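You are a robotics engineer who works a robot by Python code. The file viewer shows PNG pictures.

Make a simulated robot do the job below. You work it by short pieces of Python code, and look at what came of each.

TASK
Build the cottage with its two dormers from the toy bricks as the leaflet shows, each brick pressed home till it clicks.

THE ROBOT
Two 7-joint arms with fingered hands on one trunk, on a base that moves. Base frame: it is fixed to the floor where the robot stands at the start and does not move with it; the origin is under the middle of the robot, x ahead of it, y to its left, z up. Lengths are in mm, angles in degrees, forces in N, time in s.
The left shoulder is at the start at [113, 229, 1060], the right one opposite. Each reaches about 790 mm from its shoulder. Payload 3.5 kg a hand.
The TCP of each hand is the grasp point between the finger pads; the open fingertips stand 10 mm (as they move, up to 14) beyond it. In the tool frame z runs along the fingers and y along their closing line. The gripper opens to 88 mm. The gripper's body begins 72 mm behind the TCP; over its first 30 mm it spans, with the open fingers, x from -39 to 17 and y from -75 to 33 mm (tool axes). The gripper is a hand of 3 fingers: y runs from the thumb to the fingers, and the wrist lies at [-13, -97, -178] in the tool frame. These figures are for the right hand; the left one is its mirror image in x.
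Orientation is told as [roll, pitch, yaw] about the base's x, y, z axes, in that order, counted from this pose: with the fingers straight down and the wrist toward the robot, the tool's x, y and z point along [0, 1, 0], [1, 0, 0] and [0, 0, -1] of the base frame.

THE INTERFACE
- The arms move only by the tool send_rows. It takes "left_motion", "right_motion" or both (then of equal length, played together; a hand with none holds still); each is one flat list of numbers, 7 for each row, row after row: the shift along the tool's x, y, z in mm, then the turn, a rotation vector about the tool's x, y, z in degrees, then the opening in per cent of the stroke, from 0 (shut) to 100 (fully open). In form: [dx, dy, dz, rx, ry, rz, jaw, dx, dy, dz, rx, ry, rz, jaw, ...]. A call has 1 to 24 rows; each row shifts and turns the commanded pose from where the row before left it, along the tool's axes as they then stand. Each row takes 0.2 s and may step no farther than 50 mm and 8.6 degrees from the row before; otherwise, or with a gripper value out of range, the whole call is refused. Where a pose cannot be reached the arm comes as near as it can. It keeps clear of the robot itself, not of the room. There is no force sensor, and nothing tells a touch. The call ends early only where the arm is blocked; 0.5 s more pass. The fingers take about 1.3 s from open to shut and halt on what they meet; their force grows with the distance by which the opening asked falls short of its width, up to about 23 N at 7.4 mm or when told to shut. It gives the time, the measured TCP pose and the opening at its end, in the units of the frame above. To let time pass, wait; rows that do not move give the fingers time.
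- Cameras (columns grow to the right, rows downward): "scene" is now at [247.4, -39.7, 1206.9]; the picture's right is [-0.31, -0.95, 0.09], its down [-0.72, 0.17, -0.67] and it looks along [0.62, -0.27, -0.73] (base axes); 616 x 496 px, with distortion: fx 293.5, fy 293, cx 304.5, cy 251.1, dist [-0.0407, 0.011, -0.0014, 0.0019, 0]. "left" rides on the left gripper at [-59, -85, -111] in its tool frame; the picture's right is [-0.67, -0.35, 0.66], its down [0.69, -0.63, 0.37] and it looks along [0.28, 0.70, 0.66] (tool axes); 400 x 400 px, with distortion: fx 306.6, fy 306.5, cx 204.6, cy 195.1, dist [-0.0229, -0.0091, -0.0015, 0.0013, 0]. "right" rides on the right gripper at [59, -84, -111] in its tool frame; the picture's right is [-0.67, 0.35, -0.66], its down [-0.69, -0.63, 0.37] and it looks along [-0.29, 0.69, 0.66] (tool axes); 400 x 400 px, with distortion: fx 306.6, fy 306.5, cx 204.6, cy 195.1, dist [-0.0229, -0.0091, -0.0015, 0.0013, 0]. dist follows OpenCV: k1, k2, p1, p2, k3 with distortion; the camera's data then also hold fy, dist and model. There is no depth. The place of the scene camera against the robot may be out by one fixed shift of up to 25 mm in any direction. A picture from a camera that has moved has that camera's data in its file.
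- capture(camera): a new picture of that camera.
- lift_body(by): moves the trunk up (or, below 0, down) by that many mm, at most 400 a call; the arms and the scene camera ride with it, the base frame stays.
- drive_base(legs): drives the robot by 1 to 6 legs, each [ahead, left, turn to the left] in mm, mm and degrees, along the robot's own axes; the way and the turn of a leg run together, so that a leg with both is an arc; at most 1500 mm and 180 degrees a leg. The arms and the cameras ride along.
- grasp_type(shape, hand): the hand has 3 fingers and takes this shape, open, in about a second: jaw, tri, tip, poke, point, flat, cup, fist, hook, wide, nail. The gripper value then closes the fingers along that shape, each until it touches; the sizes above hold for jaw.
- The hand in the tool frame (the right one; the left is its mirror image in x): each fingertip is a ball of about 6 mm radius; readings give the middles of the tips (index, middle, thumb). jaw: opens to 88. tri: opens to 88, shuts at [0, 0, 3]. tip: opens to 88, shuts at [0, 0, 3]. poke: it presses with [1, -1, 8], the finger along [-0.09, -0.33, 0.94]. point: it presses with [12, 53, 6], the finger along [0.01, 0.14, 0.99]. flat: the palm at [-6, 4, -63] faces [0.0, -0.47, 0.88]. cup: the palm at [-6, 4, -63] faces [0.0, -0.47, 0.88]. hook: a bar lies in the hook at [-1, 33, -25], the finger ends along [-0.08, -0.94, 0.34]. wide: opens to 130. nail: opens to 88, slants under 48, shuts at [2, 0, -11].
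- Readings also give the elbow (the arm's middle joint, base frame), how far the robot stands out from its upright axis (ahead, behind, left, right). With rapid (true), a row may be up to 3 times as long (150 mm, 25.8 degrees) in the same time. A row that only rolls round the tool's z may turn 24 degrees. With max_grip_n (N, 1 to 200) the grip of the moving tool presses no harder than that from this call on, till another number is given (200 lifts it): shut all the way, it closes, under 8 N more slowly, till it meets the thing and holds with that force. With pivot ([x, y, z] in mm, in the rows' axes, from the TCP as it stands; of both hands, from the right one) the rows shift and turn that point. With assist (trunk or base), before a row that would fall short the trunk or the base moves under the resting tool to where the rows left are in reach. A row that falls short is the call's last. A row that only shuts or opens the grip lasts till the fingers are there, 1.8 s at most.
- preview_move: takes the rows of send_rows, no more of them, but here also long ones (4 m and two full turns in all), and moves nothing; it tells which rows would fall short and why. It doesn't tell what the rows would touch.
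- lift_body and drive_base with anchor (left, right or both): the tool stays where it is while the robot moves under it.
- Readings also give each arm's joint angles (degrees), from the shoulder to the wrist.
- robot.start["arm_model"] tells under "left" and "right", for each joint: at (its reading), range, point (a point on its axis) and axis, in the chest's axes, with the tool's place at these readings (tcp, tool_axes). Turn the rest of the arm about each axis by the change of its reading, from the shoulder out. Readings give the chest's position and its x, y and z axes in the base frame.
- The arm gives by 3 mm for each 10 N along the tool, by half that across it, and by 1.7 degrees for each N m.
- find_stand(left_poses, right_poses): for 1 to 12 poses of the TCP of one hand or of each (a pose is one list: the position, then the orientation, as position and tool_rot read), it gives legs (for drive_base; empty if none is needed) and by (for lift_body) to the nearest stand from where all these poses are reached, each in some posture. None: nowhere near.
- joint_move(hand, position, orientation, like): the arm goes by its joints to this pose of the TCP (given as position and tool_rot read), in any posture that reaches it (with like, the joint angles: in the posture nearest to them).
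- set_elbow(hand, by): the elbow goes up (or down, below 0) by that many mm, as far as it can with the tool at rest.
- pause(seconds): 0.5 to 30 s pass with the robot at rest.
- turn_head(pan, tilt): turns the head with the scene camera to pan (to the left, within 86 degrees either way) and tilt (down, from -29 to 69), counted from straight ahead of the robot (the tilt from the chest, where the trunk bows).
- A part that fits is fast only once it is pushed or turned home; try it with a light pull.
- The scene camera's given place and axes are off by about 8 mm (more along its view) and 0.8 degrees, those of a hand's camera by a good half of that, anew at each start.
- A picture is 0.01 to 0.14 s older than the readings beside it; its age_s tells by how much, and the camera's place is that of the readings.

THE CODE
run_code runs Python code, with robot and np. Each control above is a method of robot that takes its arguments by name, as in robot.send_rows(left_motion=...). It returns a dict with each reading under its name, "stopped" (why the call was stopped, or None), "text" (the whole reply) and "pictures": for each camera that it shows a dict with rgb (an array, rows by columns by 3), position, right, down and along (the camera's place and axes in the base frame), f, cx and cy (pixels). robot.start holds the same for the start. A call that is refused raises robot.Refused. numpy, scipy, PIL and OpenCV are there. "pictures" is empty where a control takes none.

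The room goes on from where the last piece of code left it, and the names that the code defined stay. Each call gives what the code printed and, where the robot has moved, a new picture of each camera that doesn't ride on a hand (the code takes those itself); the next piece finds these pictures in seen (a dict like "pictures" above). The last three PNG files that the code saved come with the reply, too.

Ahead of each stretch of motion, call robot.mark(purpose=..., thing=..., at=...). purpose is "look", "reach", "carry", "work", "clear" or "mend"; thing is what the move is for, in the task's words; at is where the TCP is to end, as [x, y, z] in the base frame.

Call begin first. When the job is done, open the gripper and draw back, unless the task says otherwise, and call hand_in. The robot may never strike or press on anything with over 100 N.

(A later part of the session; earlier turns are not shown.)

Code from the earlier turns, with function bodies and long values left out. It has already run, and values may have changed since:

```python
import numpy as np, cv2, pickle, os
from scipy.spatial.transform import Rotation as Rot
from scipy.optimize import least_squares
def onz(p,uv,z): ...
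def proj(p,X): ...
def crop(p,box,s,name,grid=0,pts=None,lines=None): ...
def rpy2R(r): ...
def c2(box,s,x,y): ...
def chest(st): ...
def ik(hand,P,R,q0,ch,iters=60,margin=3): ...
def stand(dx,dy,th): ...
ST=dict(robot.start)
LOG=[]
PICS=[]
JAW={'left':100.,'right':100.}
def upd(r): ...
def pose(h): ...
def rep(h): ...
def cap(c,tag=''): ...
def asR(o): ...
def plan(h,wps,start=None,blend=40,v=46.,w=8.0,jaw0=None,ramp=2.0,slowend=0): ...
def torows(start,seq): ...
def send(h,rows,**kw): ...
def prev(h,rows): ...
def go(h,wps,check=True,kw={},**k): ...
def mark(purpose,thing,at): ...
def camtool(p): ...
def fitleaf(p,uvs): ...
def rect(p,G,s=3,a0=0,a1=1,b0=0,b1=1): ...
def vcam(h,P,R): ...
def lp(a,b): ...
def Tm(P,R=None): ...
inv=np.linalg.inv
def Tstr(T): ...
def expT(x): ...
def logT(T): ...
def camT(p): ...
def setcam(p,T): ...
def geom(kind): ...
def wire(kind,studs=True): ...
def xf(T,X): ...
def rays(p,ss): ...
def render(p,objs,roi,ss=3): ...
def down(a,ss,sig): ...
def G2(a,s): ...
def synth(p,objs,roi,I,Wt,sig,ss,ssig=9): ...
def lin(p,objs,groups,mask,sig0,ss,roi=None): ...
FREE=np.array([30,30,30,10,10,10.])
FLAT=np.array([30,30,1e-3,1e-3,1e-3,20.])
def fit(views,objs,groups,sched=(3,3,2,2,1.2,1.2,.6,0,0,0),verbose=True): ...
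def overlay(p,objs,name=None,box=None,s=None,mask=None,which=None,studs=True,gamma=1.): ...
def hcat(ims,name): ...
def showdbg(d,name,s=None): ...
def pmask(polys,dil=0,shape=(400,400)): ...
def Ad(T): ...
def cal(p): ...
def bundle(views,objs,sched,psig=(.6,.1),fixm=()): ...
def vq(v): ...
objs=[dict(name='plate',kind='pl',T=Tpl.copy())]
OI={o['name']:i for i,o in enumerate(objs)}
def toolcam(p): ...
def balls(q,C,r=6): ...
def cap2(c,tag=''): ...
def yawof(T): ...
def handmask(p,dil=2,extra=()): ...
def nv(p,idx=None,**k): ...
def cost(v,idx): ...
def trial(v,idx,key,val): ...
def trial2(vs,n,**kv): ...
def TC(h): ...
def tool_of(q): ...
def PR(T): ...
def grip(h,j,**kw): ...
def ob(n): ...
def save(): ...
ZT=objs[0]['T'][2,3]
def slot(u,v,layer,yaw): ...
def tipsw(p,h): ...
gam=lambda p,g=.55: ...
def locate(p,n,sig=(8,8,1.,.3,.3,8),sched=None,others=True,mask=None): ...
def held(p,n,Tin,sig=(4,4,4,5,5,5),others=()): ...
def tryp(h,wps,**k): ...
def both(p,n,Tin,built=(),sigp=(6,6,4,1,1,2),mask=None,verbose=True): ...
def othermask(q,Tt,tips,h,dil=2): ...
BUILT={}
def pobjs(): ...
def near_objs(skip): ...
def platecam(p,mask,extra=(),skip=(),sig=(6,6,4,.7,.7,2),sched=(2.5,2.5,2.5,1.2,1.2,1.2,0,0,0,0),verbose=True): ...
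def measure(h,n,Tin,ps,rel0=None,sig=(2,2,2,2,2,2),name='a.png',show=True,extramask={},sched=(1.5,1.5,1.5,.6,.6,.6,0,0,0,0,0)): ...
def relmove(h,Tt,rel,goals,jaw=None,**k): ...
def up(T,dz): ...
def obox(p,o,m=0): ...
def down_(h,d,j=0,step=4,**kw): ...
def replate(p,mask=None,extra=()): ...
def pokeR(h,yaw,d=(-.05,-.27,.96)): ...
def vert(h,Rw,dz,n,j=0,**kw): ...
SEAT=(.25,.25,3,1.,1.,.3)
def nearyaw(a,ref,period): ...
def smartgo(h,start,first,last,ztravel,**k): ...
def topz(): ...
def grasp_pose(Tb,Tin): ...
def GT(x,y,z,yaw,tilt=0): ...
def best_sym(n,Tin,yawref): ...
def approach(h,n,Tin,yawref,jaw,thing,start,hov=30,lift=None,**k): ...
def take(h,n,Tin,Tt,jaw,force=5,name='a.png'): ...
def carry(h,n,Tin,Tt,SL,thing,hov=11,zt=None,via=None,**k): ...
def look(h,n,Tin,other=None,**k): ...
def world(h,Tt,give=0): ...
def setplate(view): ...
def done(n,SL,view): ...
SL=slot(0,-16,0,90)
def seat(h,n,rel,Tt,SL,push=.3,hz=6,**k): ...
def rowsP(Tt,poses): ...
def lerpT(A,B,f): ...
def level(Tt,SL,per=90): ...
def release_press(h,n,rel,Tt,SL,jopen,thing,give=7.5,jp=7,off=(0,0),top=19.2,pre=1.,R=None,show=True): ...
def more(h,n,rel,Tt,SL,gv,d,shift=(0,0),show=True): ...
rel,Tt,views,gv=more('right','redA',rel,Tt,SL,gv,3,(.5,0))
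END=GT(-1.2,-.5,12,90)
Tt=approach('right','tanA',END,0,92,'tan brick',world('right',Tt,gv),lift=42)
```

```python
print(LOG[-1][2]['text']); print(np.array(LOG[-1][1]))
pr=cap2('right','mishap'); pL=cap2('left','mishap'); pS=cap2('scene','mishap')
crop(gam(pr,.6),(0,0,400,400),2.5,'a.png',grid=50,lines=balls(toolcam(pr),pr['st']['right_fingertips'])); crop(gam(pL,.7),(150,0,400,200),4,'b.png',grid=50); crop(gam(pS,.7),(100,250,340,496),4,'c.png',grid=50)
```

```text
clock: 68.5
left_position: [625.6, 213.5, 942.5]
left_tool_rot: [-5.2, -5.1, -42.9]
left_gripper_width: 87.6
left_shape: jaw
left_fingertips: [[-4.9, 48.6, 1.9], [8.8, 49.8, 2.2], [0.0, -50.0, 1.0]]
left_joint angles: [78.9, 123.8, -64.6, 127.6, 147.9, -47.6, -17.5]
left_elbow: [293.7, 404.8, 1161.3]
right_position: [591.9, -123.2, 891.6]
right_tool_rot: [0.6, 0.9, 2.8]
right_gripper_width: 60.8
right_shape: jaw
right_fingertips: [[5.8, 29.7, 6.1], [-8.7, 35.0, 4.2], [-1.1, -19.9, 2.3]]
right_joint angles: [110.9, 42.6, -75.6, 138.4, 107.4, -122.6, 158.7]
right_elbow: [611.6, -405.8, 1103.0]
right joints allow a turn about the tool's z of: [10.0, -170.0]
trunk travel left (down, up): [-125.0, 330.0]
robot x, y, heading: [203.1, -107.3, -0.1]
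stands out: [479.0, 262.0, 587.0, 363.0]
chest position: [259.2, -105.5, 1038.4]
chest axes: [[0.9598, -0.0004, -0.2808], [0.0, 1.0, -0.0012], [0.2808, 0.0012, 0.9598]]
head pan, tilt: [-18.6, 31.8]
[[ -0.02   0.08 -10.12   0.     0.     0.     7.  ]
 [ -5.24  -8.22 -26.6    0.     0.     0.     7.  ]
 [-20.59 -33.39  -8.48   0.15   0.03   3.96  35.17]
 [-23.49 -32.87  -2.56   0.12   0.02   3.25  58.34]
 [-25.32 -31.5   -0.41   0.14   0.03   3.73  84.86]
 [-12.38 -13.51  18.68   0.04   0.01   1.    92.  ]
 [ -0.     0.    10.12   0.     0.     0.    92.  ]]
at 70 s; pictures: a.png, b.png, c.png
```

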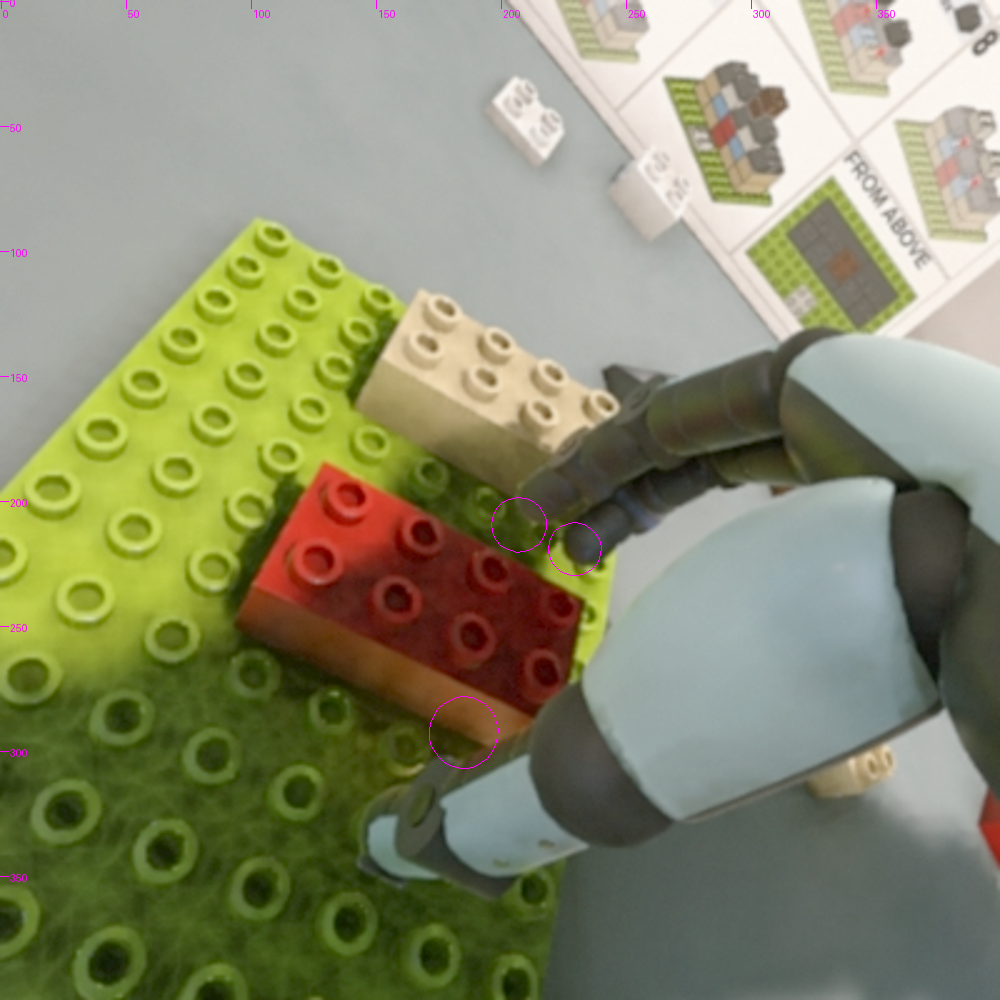

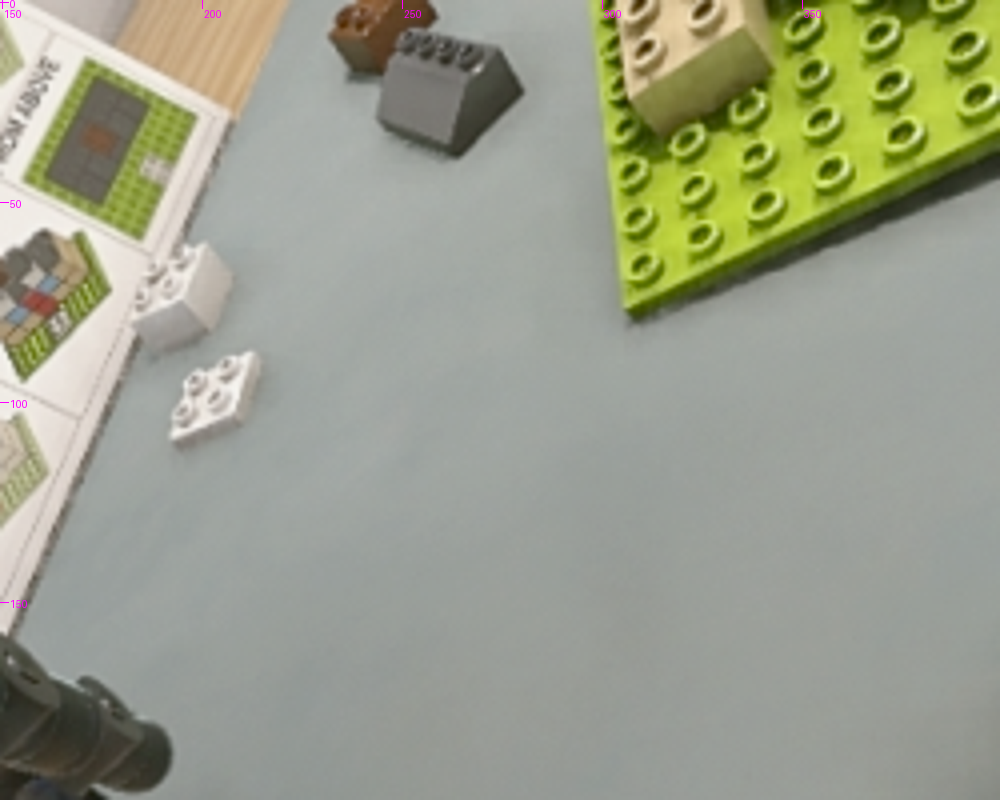

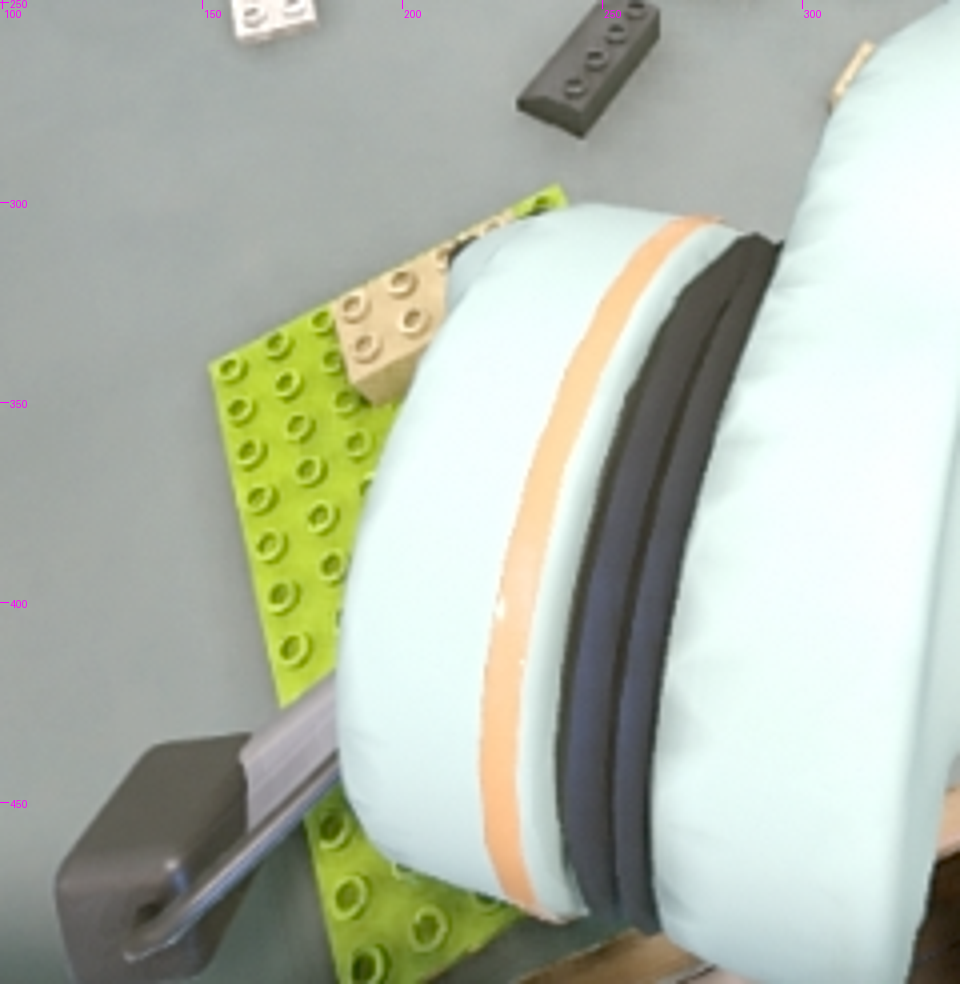

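```python
ob('tanA')['T']=Tm([589.33,-126.22,ZT],3.1)
tips92=[[5,45,2.3],[-9,45.5,3],[0,-46,1.5]]; pr['st']['right_fingertips']=tips92
q=cal(pr); print('tool',Tstr(tool_of(q)))
Xp=np.array([(88,56,10.4),(88,40,10.4),(72,56,10.4),(56,56,10.4),(24,56,10.4),(8,56,10.4),(8,8,29.6),(-8,8,29.6),(8,-40,29.6),(-8,-40,29.6),(72,8,29.6),(72,-40,29.6)])
uv=np.array([(273,236),(327,267),(246,267),(216,301),(145,384),(102,434),(348,497),(317,563),(560,605),(543,672),(444,310),(602,404)])/2.5-.5
f=lambda x:(proj(q,xf(Tm(x[:3],Rot.from_euler('xyz',x[3:],degrees=True).as_matrix()),Xp))-uv).ravel()
r=least_squares(f,[590,-90,845,0,0,20]); print(r.x,np.round(r.fun,1))
Tp=Tm(r.x[:3],Rot.from_euler('xyz',r.x[3:],degrees=True).as_matrix())
o=[dict(x,T=Tp@x['T']) for x in pobjs()]; g=[dict(idx=[0,1,2],T=Tp.copy(),sig=FREE,name='plate')]; fit([(q,handmask(pr))],o,g,sched=(1,1,1,0,0,0)); Tp=g[0]['T']
print('corners',xf(Tp,[(96,64,0),(96,-64,0),(-96,-64,0),(-96,64,0)])); print('red in tool',Tstr(inv(tool_of(q))@o[2]['T'])); print('tips in plate',xf(inv(Tp)@tool_of(q),tips92))
hcat([overlay(q,o+[ob('tanA'),ob('s2A')],box=(0,0,400,400),s=2,gamma=.7),overlay(cal(pL),o+[ob('tanA'),ob('s2A'),ob('s4')],box=(220,0,400,120),s=4)],'a.png')
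```

```text
tool [593.29 -124.60 890.00 | -178.86 -0.63 92.80]
[ 592.9  -102.36  851.95  -14.04    2.81   11.38] [ 0.1 -0.4  0.1 -0.3  0.1 -0.3  0.1  0.1 -0.1  0.3 -0.   0.4  0.3  0.1 -0.2 -0.6 -0.4 -0.2  0.4  0.  -0.8  0.4  0.5  0.5]
plate [592.74 -102.03 852.66 | -13.65 3.10 11.03] moved [-0.12  0.17  0.77  0.41  0.36 -0.27] sd [0.06 0.02 0.09 0.07 0.06 0.03] last 0.01 md 8.0 n 57081
corners [[ 674.13  -22.8   832.4 ]
 [ 699.53 -144.58  862.55]
 [ 511.35 -181.26  872.92]
 [ 485.95  -59.48  842.77]]
red in tool [8.45 3.64 27.39 | -177.88 -14.43 -8.72]
tips in plate [[ 39.52 -31.63  29.77]
 [ 38.04 -44.93  25.57]
 [-51.24 -23.25  29.39]]
at 70 s; pictures: a.png
```

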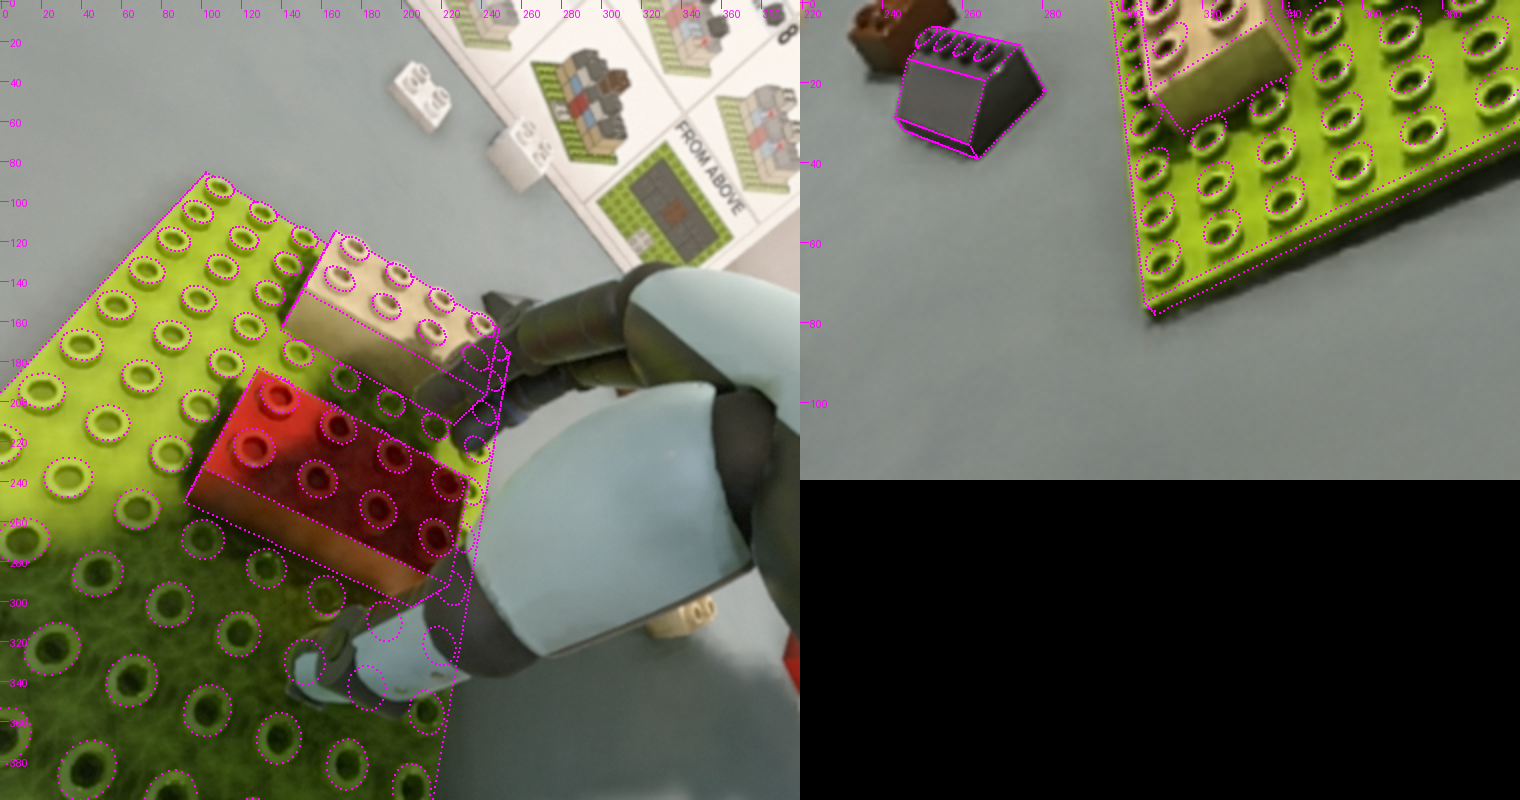

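```python
print(robot.preview_move(right_motion=[0,0,0,0,0,0,92])['text'])
print(xf(tool_of(q),tips92))
print(robot.preview_move(right_motion=[0,0,10,0,0,0,92])['text'])
for l in LOG[-4:]: print(l[2]['right_position'],l[2]['right_elbow'],l[2]['clock'])
```

```text
every row is in reach
right fingertips at the last pose, as now bent (base frame): [[630.0, -117.0, 888.0], [631.0, -131.0, 887.0], [554.0, -124.0, 889.0]]
[[ 637.93 -117.38  886.86]
 [ 639.1  -131.33  886.  ]
 [ 547.32 -126.84  889.42]]
every row is in reach
right fingertips at the last pose, as now bent (base frame): [[630.0, -117.0, 878.0], [631.0, -131.0, 877.0], [554.0, -124.0, 879.0]]
[690.5, -18.2, 867.9] [622.7, -339.9, 1025.1] 65.6
[690.9, -18.6, 866.0] [625.3, -341.6, 1022.9] 66.2
[693.5, -17.2, 865.5] [625.1, -339.1, 1021.8] 66.7
[591.9, -123.2, 891.6] [611.6, -405.8, 1103.0] 68.5
at 70 s; pictures: scene
```

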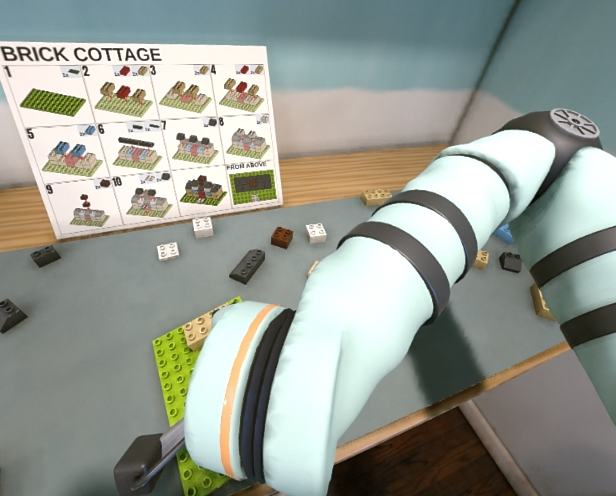

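```python
objs[0]['T']=Tp
Tt=inv(Tp)@tool_of(q); print(Tstr(Tt))
G=Tm([.5,-5,6.4+13.5],rpy2R([0,0,0])); A=Tm([.5,-10,32],rpy2R([0,0,0]))
mark('mend','base plate',xf(Tp,G[:3,3]))
s,seq=plan('right',[PR(A)+(56,),PR(G)+(52,)],start=PR(Tt),v=6,w=4.5,blend=3,jaw0=66,ramp=1.2); rows=torows(s,seq); print(prev('right',rows))
send('right',rows); rep('right')
pr=cap2('right','regrasp'); m=handmask(pr); qq=platecam(pr,m,skip=list(OI),sig=(5,5,5,3,3,3)); Tt=tool_of(qq); print(Tstr(Tt))
overlay(qq,pobjs(),'a.png',box=(0,60,340,400),s=2.5,gamma=.7)
```

```text
[-5.79 -30.38 30.79 | -179.93 -14.58 81.54]
every row is in reach
right fingertips at the last pose, as now bent (base frame): [[630.0, -90.0, 868.0], [633.0, -103.0, 872.0], [556.0, -108.0, 873.0]]
right t 71.6 P [594.2, -99.7, 875.3] rot [-13.3, 3.2, 11.2] w 45.9 tips [[5.1, 29.8, 3.0], [-9.2, 28.9, 2.8], [0.2, -30.2, 2.7]] q [115.4, 31.9, -80.5, 128.9, 113.1, -127.0, 149.8] stopped None
plate in right [0.62 0.02 1.03 0.38 0.08 0.07] sd [0.05 0.03 0.06] last 0.00 md 5.6
[-0.09 -3.48 20.73 | 179.96 0.12 90.06]
at 72 s; pictures: scene, a.png
```

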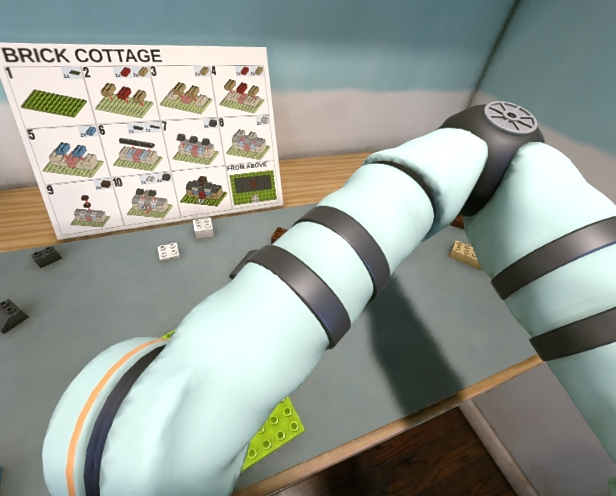

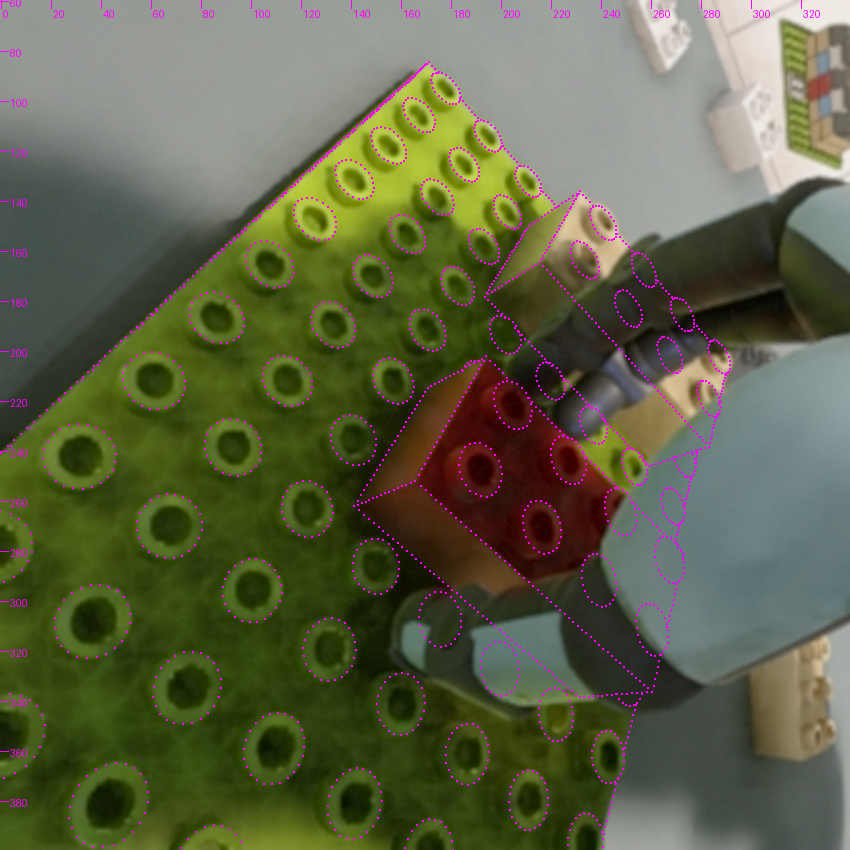

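```python
send('right',[[-1,.5,1.4,0,0,0,50],[0,0,0,0,0,0,0]],max_grip_n=7); rep('right')
pr=cap2('right','regrasp'); qq=platecam(pr,handmask(pr),skip=list(OI),sig=(5,5,5,3,3,3)); Tt=tool_of(qq); print(Tstr(Tt))
Tw=tool_of(cal(pr)); P,R=PR(Tw); Rl=rpy2R([-7,1.5,11.5])
s,seq=plan('right',[(P+[0,0,16],Rl,0)],start=(P-[0,0,2],R),v=4,w=2,ramp=1.5); send('right',torows(s,seq)); rep('right')
pr=cap2('right','lift plate'); objs[0]['T']=tool_of(cal(pr))@inv(Tt); qq=platecam(pr,handmask(pr),skip=list(OI),sig=(8,8,8,8,8,5)); Tt=tool_of(qq); print(Tstr(Tt))
Tp=tool_of(cal(pr))@inv(Tt); print('corners',xf(Tp,[(96,64,0),(96,-64,0),(-96,-64,0),(-96,64,0)]))
overlay(qq,pobjs(),'a.png',box=(0,60,340,400),s=2.5,gamma=.7)
```

```text
right t 72.7 P [595.7, -100.9, 875.4] rot [-13.3, 3.2, 11.2] w 27.1 tips [[5.0, 18.9, 4.2], [-8.9, 19.6, 2.6], [0.4, -20.7, 3.4]] q [114.9, 32.2, -80.6, 129.1, 112.7, -126.9, 149.5] stopped None
plate in right [-1.63  0.2   1.01  0.5   0.18  0.03] sd [0.04 0.03 0.06] last 0.00 md 5.7
[1.35 -4.88 19.72 | 179.90 0.13 90.09]
right t 74.5 P [594.3, -102.4, 891.1] rot [-7.5, 1.1, 11.5] w 14.6 tips [[5.0, 12.2, 3.1], [-8.7, 16.0, 3.1], [0.0, -14.7, 3.0]] q [113.8, 36.4, -76.8, 133.1, 109.7, -124.5, 149.6] stopped None
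plate in right [-1.28  1.04 -5.05  1.87  1.18 -0.35] sd [0.18 0.08 0.23] last 0.34 md 10.4
[2.20 -5.25 24.99 | 178.73 2.01 90.40]
corners [[ 672.    -20.17  855.64]
 [ 696.49 -145.23  867.7 ]
 [ 508.09 -181.35  875.72]
 [ 483.6   -56.3   863.65]]
at 75 s; pictures: scene, a.png
```

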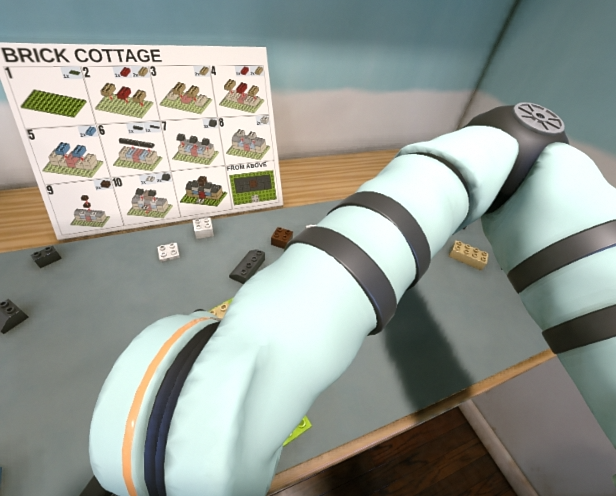

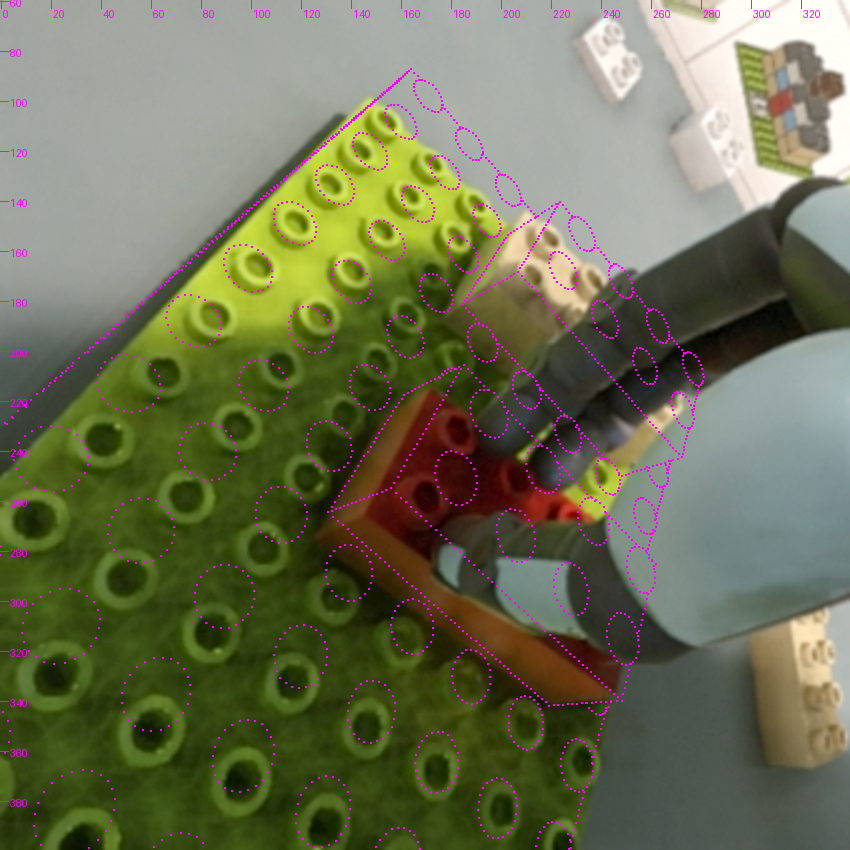

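```python
objs[0]['T']=Tm([592.9,-102,853.2],Rot.from_euler('xyz',[-13.4,3.1,11.1],degrees=True).as_matrix())
qq=platecam(pr,handmask(pr),skip=list(OI),sig=(8,8,8,5,5,5)); Tt=tool_of(qq); print(Tstr(Tt),xf(Tt,ST['right_fingertips']))
Tp=tool_of(cal(pr))@inv(Tt); print(Tstr(Tp)); objs[0]['T']=Tp
print(robot.preview_move(right_motion=[0,0,0,0,0,0,0])['text'], xf(tool_of(cal(pr)),ST['right_fingertips']))
pg=PICS[-2]
hcat([crop(gam(pg,.55),(140,170,280,340),4.5,None,lines=balls(toolcam(pg),pg['st']['right_fingertips'])),crop(gam(pr,.55),(120,170,280,340),4.5,None,lines=balls(toolcam(pr),pr['st']['right_fingertips']))],'a.png')
```

```text
plate in right [-2.65  0.49  5.35  0.98 -1.46  1.07] sd [0.19 0.07 0.28] last 1.26 md 9.9
[1.98 -9.60 31.28 | 179.53 -4.96 88.92] [[ 14.3   -4.59  28.72]
 [ 17.84 -18.31  27.57]
 [-12.69  -9.05  28.17]]
[590.24 -100.99 858.41 | -12.34 1.86 12.41]
every row is in reach
right fingertips at the last pose, as now bent (base frame): [[606.0, -95.0, 887.0], [613.0, -108.0, 888.0], [581.0, -105.0, 888.0]] [[ 604.76  -96.09  886.97]
 [ 611.21 -108.65  888.66]
 [ 579.4  -106.26  888.26]]
at 75 s; pictures: scene, a.png
```

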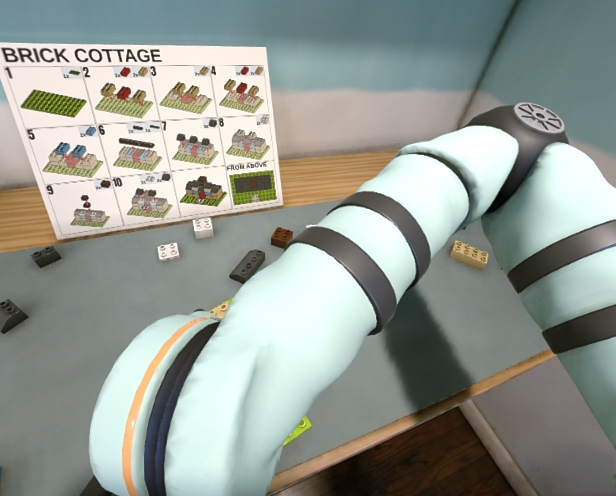

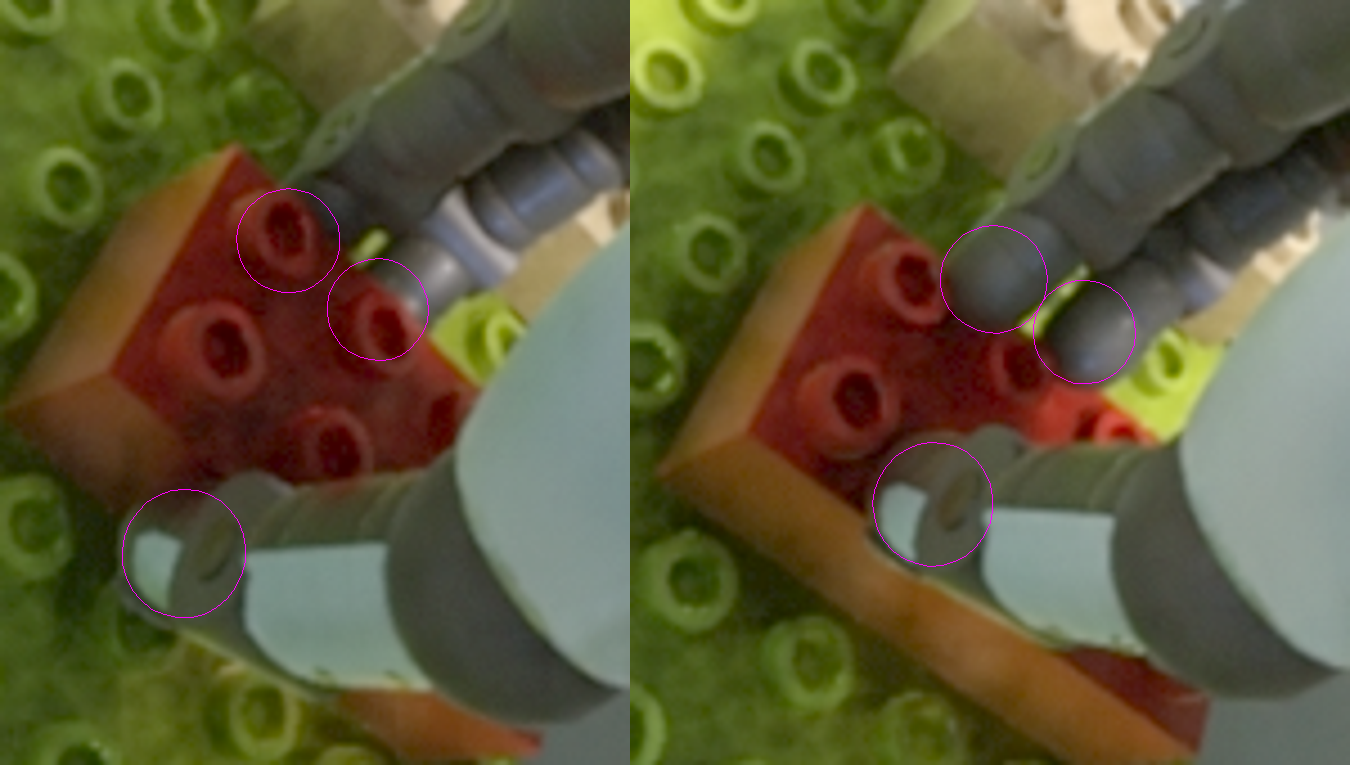

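```python
for i in range(2):
    qq=platecam(pr,handmask(pr),skip=list(OI),sig=(15,15,15,8,8,8),sched=(2,2,2,2,2,2,1,1,1,1,0,0,0)); Tt=tool_of(qq); print(Tstr(Tt),xf(Tt,ST['right_fingertips']))
    Tp=tool_of(cal(pr))@inv(Tt); print(Tstr(Tp)); objs[0]['T']=Tp
print('corners',xf(Tp,[(96,64,0),(96,-64,0),(-96,-64,0),(-96,64,0)]))
pL=cap2('left')
hcat([overlay(qq,pobjs(),box=(0,60,340,400),s=2.2,gamma=.7),overlay(cal(pL),[dict(x,T=Tp@x['T']) for x in pobjs()],box=(260,0,400,120),s=4)],'a.png')
```

```text
plate in right [-1.28 -3.85 -0.18  1.72  0.17  1.85] sd [0.05 0.03 0.08] last 0.25 md 6.4
[2.97 -5.10 31.89 | 179.33 -3.17 87.20] [[ 15.44  -0.55  29.21]
 [ 18.57 -14.4   28.49]
 [-11.67  -4.21  28.72]]
[589.82 -104.77 858.80 | -10.48 2.34 14.09]
plate in right [ 0.03 -0.03  0.01 -0.12 -0.04 -0.  ] sd [0.05 0.03 0.08] last 0.04 md 6.4
[2.96 -5.14 31.86 | 179.38 -3.30 87.20] [[ 15.43  -0.59  29.19]
 [ 18.56 -14.44  28.44]
 [-11.68  -4.25  28.71]]
[589.85 -104.78 858.82 | -10.61 2.31 14.09]
corners [[ 667.11  -20.53  843.18]
 [ 698.66 -142.33  866.72]
 [ 512.59 -189.04  874.45]
 [ 481.04  -67.24  850.91]]
at 75 s; pictures: a.png
```

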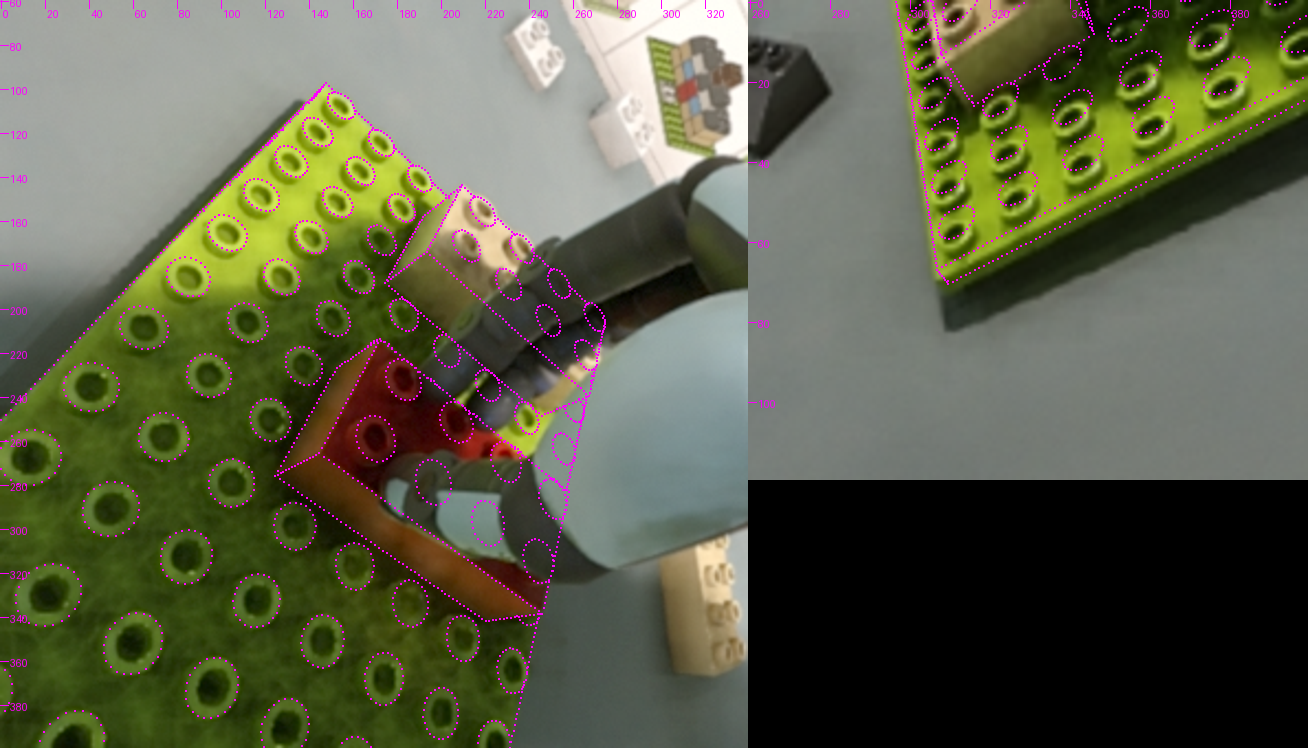

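```python
Tw=tool_of(cal(pr)); P,R=PR(Tw); D=np.array([697.8,-4.3,0])-[Tp[0,3],Tp[1,3],0]
Rl=Rot.from_euler('xyz',[5,-1,-1.9],degrees=True).as_matrix()@R
mark('mend','base plate',P+D-[0,0,27])
wps=[(P+D*[.5,.75,0]+[0,0,1],None,0),(P+D+[0,0,-9],Rl,0)]
s,seq=plan('right',wps,start=(P,R),v=16,w=2,ramp=3,blend=40); rows=torows(s,seq); print(len(rows),prev('right',rows))
send('right',rows); rep('right')
pr=cap2('right','plate back'); pL=cap2('left'); objs[0]['T']=tool_of(cal(pr))@inv(Tt)
for i in range(2):
    qq=platecam(pr,handmask(pr),skip=list(OI),sig=(15,15,15,8,8,8),sched=(3,3,3,2,2,2,1,1,1,1,0,0,0)); Tt=tool_of(qq); Tp=tool_of(cal(pr))@inv(Tt); objs[0]['T']=Tp
print(Tstr(Tt),xf(Tt,ST['right_fingertips']),Tstr(Tp)); print('corners',xf(Tp,[(96,64,0),(96,-64,0),(-96,-64,0),(-96,64,0)]))
hcat([overlay(qq,pobjs(),box=(0,60,340,400),s=2.2,gamma=.7),overlay(cal(pL),[dict(x,T=Tp@x['T']) for x in pobjs()],box=(190,0,400,180),s=3.5)],'a.png')
```

```text
13 every row is in reach
right fingertips at the last pose, as now bent (base frame): [[714.0, 5.0, 879.0], [720.0, -8.0, 879.0], [689.0, -4.0, 879.0]]
right t 77.7 P [701.4, -3.8, 881.2] rot [-2.7, -0.5, 9.8] w 14.6 tips [[5.0, 12.2, 3.1], [-10.4, 15.5, 3.9], [0.0, -14.0, 2.1]] q [104.1, 21.5, -69.0, 100.1, 91.1, -117.9, 125.5] stopped None
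plate in right [ 0.11  0.21 -0.06  0.35  0.23 -0.01] sd [0.05 0.03 0.07] last 0.01 md 7.2
plate in right [-0.  0.  0.  0.  0.  0.] sd [0.05 0.03 0.07] last 0.01 md 7.2
[2.73 -5.15 31.97 | 179.13 -2.96 87.22] [[ 15.21  -0.61  29.32]
 [ 17.77 -16.09  27.77]
 [-11.22  -4.36  29.66]] [697.71 -1.46 850.04 | -5.51 0.91 12.57]
corners [[777.43  81.59 842.38]
 [805.36 -42.73 854.66]
 [617.98 -84.51 857.71]
 [590.06  39.8  845.42]]
at 78 s; pictures: scene, a.png
```

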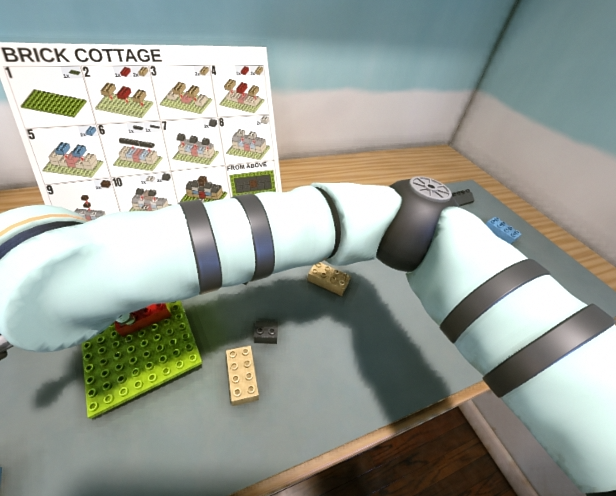

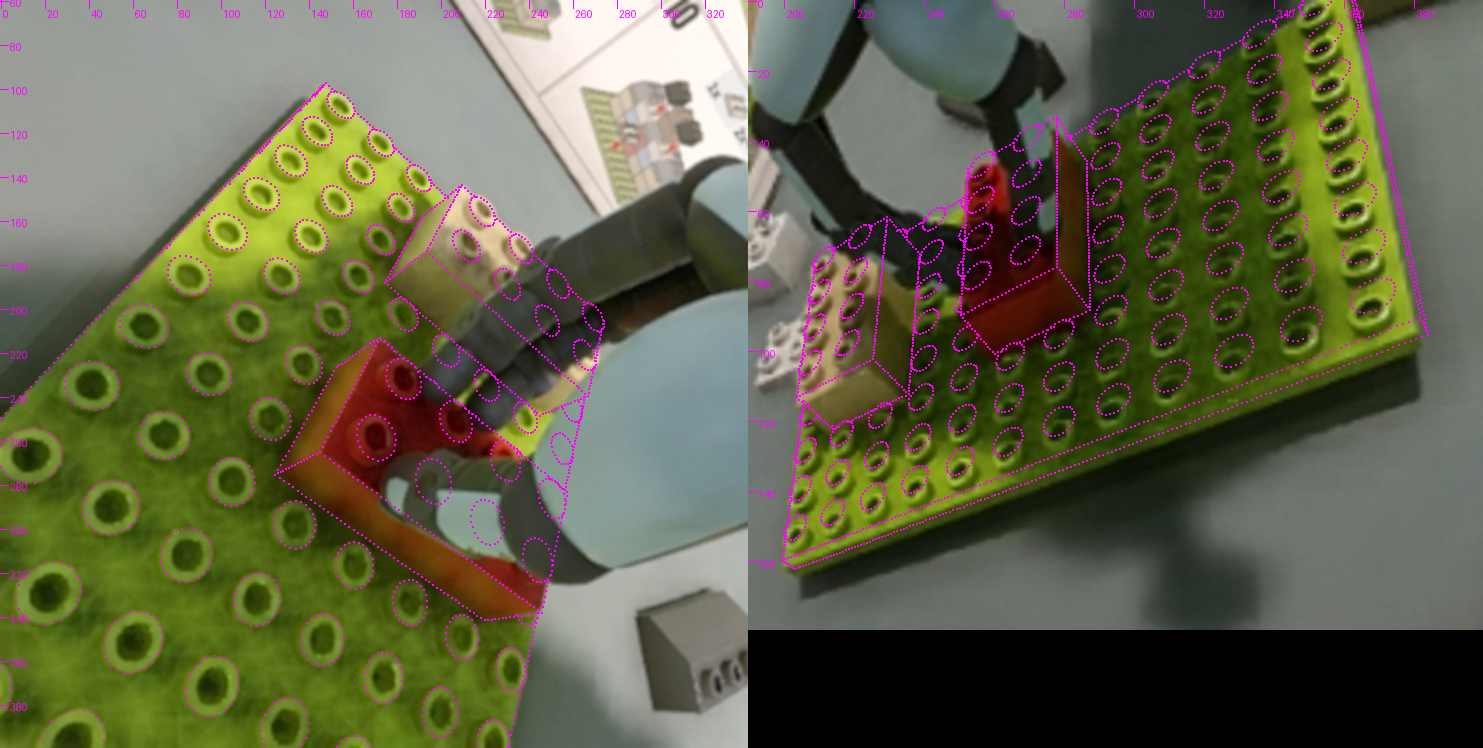

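```python
Tgoal=Tm([697.8,-3.5,ZT-.2],12.3)@Tt; Tw=tool_of(cal(pr))
s,seq=plan('right',[PR(Tgoal)+(0,)],start=PR(Tw),v=4,w=1.5,ramp=1.5); send('right',torows(s,seq)+[[0,0,0,0,0,0,50]]); rep('right')
P,R=pose('right'); mark('clear','base plate',P+[0,0,22])
vert('right',R,22,2,j=60)
pr=cap2('right','plate down'); pL=cap2('left'); pS=cap2('scene'); objs[0]['T']=Tm([697.8,-3.5,ZT],12.3); replate(pr)
for n in ['redA','tanE']:
    S_=BUILT.pop(n); measure('right',n,np.eye(4),[pr,pL],rel0=up(S_,.5),sig=SEAT,name=n+'.png'); BUILT[n]=S_
crop(gam(pS,.7),(200,290,320,420),5,'c.png',grid=10)
```

```text
right t 80.2 P [703.7, -7.8, 863.4] rot [2.9, -1.1, 9.3] w 43.8 tips [[5.2, 28.4, 3.9], [-9.1, 27.8, 3.6], [-0.1, -29.3, 1.1]] q [98.8, 23.9, -68.1, 103.9, 83.9, -112.7, 125.3] stopped None
right t 81.0 P [701.6, -7.8, 886.7] rot [3.0, -1.1, 9.3] w 52.3 tips [[4.5, 32.4, 3.7], [-10.0, 32.2, 2.7], [0.2, -33.4, 2.8]] q [101.5, 24.7, -66.9, 104.2, 87.7, -114.3, 126.1] stopped None
plate in right [ 2.42  1.09  2.99 -0.03 -0.74  1.01] sd [0.17 0.08 0.26] last 0.25 md 11.3
plate [699.94 -1.85 834.86 | -0.03 -0.74 13.30]
plate in right [-0.49  0.02  2.94  0.21 -0.97  0.01] sd [0.19 0.09 0.31] last 0.14 md 12.1
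plate in left [ 5.33  2.51  0.09  0.04 -0.12 -0.18] sd [0.11 0.26 0.19] last 0.17 md 14.3
redA [0.97 -15.10 10.32 | 3.37 0.97 89.56] moved [ 0.89 -0.9   3.45  3.38  0.96 -0.47] sd [0.15 0.17 0.2  0.45 0.31 0.21] last 0.29 md 12.3 n 1881
in hand [-11.45 -0.37 41.07 | -176.29 -3.72 -3.59]
plate in right [ 3.03  0.14  2.36  0.01 -0.57 -0.35] sd [0.13 0.07 0.2 ] last 0.88 md 10.0
plate in left [ 5.26  2.42 -0.03  0.09 -0.06 -0.25] sd [0.1  0.24 0.17] last 0.03 md 12.9
tanE [64.29 -15.62 7.65 | 2.09 0.16 89.89] moved [ 0.38 -0.3   0.75  2.09  0.16 -0.12] sd [0.16 0.2  0.22 0.5  0.35 0.25] last 0.04 md 15.2 n 1350
in hand [-7.71 66.29 45.11 | -177.18 -3.11 -3.56]
at 81 s; pictures: scene, redA.png, tanE.png, c.png
```

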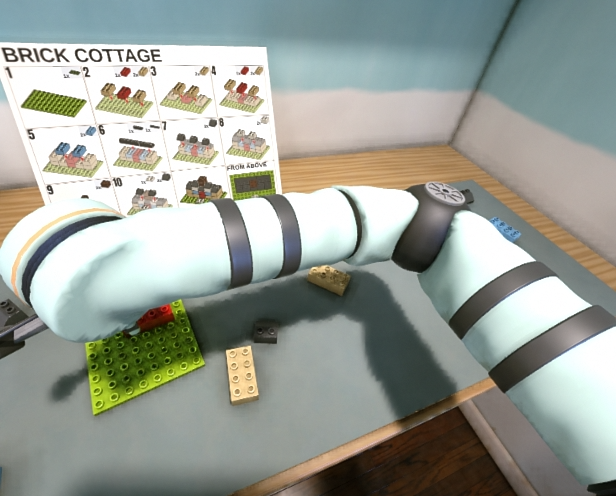

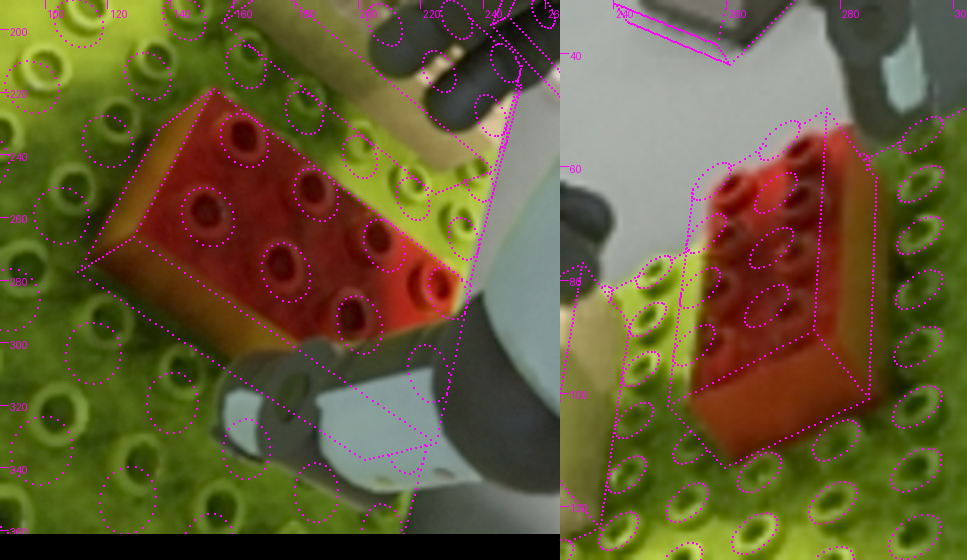

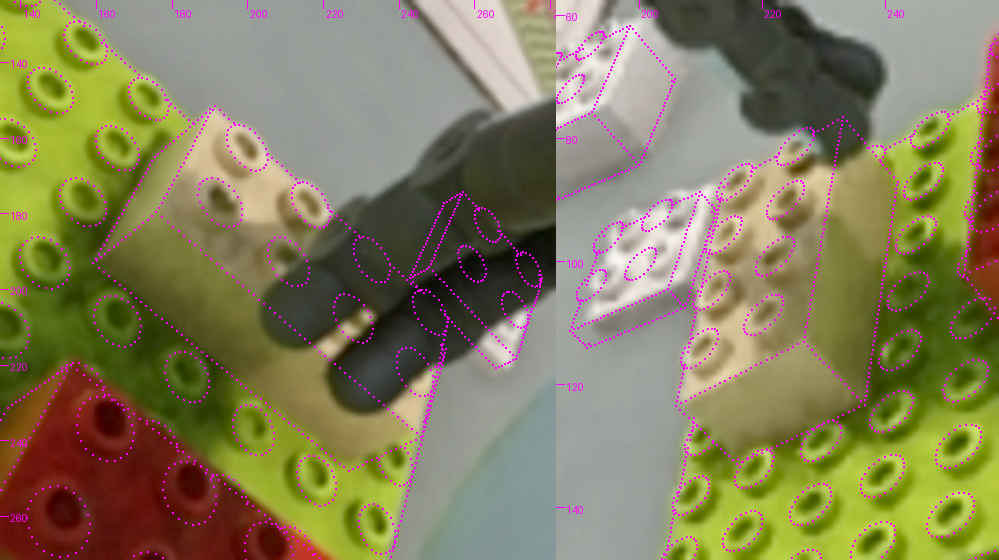

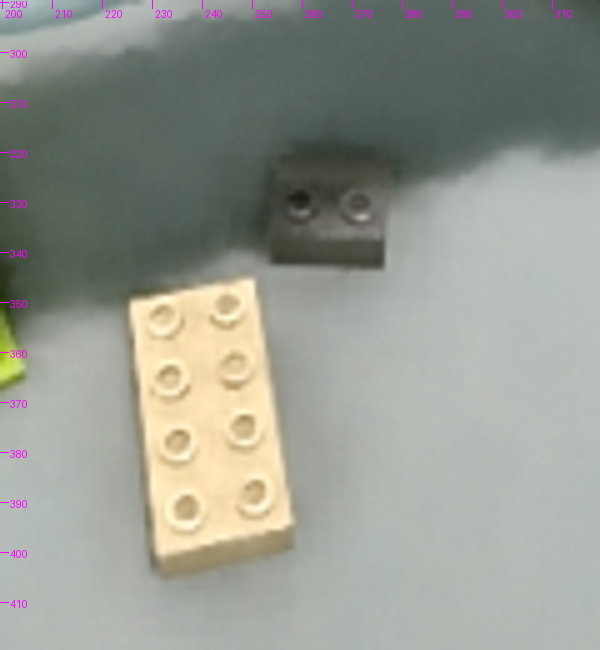

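```python
src=open('lib4.py').read()
src=src.replace("    for sg in sched:\n        Hs=","""    def stages():
        for s in sorted(set(sched),reverse=True):
            for it in range(12):
                yield s
                if it>=1 and max(abs(g['last']).max() for g in groups)<.04+.12*s: break
    for sg in stages():
        Hs=""")
open('lib4.py','w').write(src); exec(src)
objs[0]['T']=Tm([704,-1.5,ZT],13); replate(pr); replate(pr)
for n in ['redA','tanE']:
    S_=BUILT.pop(n); measure('right',n,np.eye(4),[pr,pL],rel0=up(S_,.5),sig=SEAT,name=n+'.png'); BUILT[n]=S_
q=cal(pS); X=onz(q,(265,329),ZT+20)[0]; ob('s2A')['T']=Tm([X[0]+6,X[1],ZT],-112); X=onz(q,(241,371),ZT+22)[0]; ob('tanA')['T']=Tm([X[0],X[1],ZT],5)
fit([(q,None)],objs,[dict(idx=[OI[n]],T=ob(n)['T'].copy(),sig=FLAT) for n in ['s2A','tanA']],sched=(2,1,0)); overlay(q,objs,'c.png',box=(200,290,320,420),s=4,gamma=.7)
```

```text
plate in right [ 0.92  0.71  1.98  0.17 -0.33  0.1 ] sd [0.06 0.04 0.09] last 0.03 md 7.6
plate [704.75 -0.61 833.83 | 0.17 -0.33 13.09]
plate in right [-0.    0.01  1.98  0.17 -0.33  0.  ] sd [0.06 0.04 0.09] last 0.03 md 7.6
plate [704.75 -0.61 833.83 | 0.17 -0.33 13.09]
plate in right [-0.01  0.01  2.02  0.15 -0.32  0.01] sd [0.06 0.04 0.1 ] last 0.01 md 8.1
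plate in left [ 0.38  2.34  0.12  0.05 -0.12  0.  ] sd [0.1  0.25 0.18] last 0.03 md 13.9
redA [-0.16 -16.01 6.22 | 0.32 0.02 89.90] moved [-0.01  0.16 -0.68  0.32  0.02 -0.1 ] sd [0.14 0.15 0.16 0.37 0.24 0.18] last 0.01 md 6.9 n 1787
in hand [-12.21 3.96 46.12 | -178.70 -2.84 -3.71]
plate in right [-0.02  0.01  1.92  0.23 -0.27 -0.  ] sd [0.06 0.04 0.09] last 0.02 md 7.5
plate in left [ 0.32  2.22 -0.03  0.09 -0.06 -0.06] sd [0.1  0.24 0.17] last 0.03 md 12.7
tanE [64.11 -15.93 7.19 | 1.71 0.09 89.95] moved [ 0.07 -0.11  0.29  1.71  0.09 -0.06] sd [0.16 0.2  0.2  0.48 0.33 0.25] last 0.03 md 14.1 n 1335
in hand [-7.90 68.07 46.44 | -177.26 -2.82 -3.75]
s2A [653.35 -170.43 831.85 | 0.00 0.00 -107.74] moved [ 2.75 -0.53 -0.    0.    0.    4.26] sd [0.32 0.2  0.   0.   0.   1.13] last 0.01 md 8.6 n 710
tanA [599.88 -127.22 831.85 | 0.00 -0.00 -2.27] moved [ 0.81 -0.18  0.    0.   -0.   -7.27] sd [0.09 0.1  0.   0.   0.   0.29] last 0.01 md 11.3 n 1846
at 81 s; pictures: redA.png, tanE.png, c.png
```

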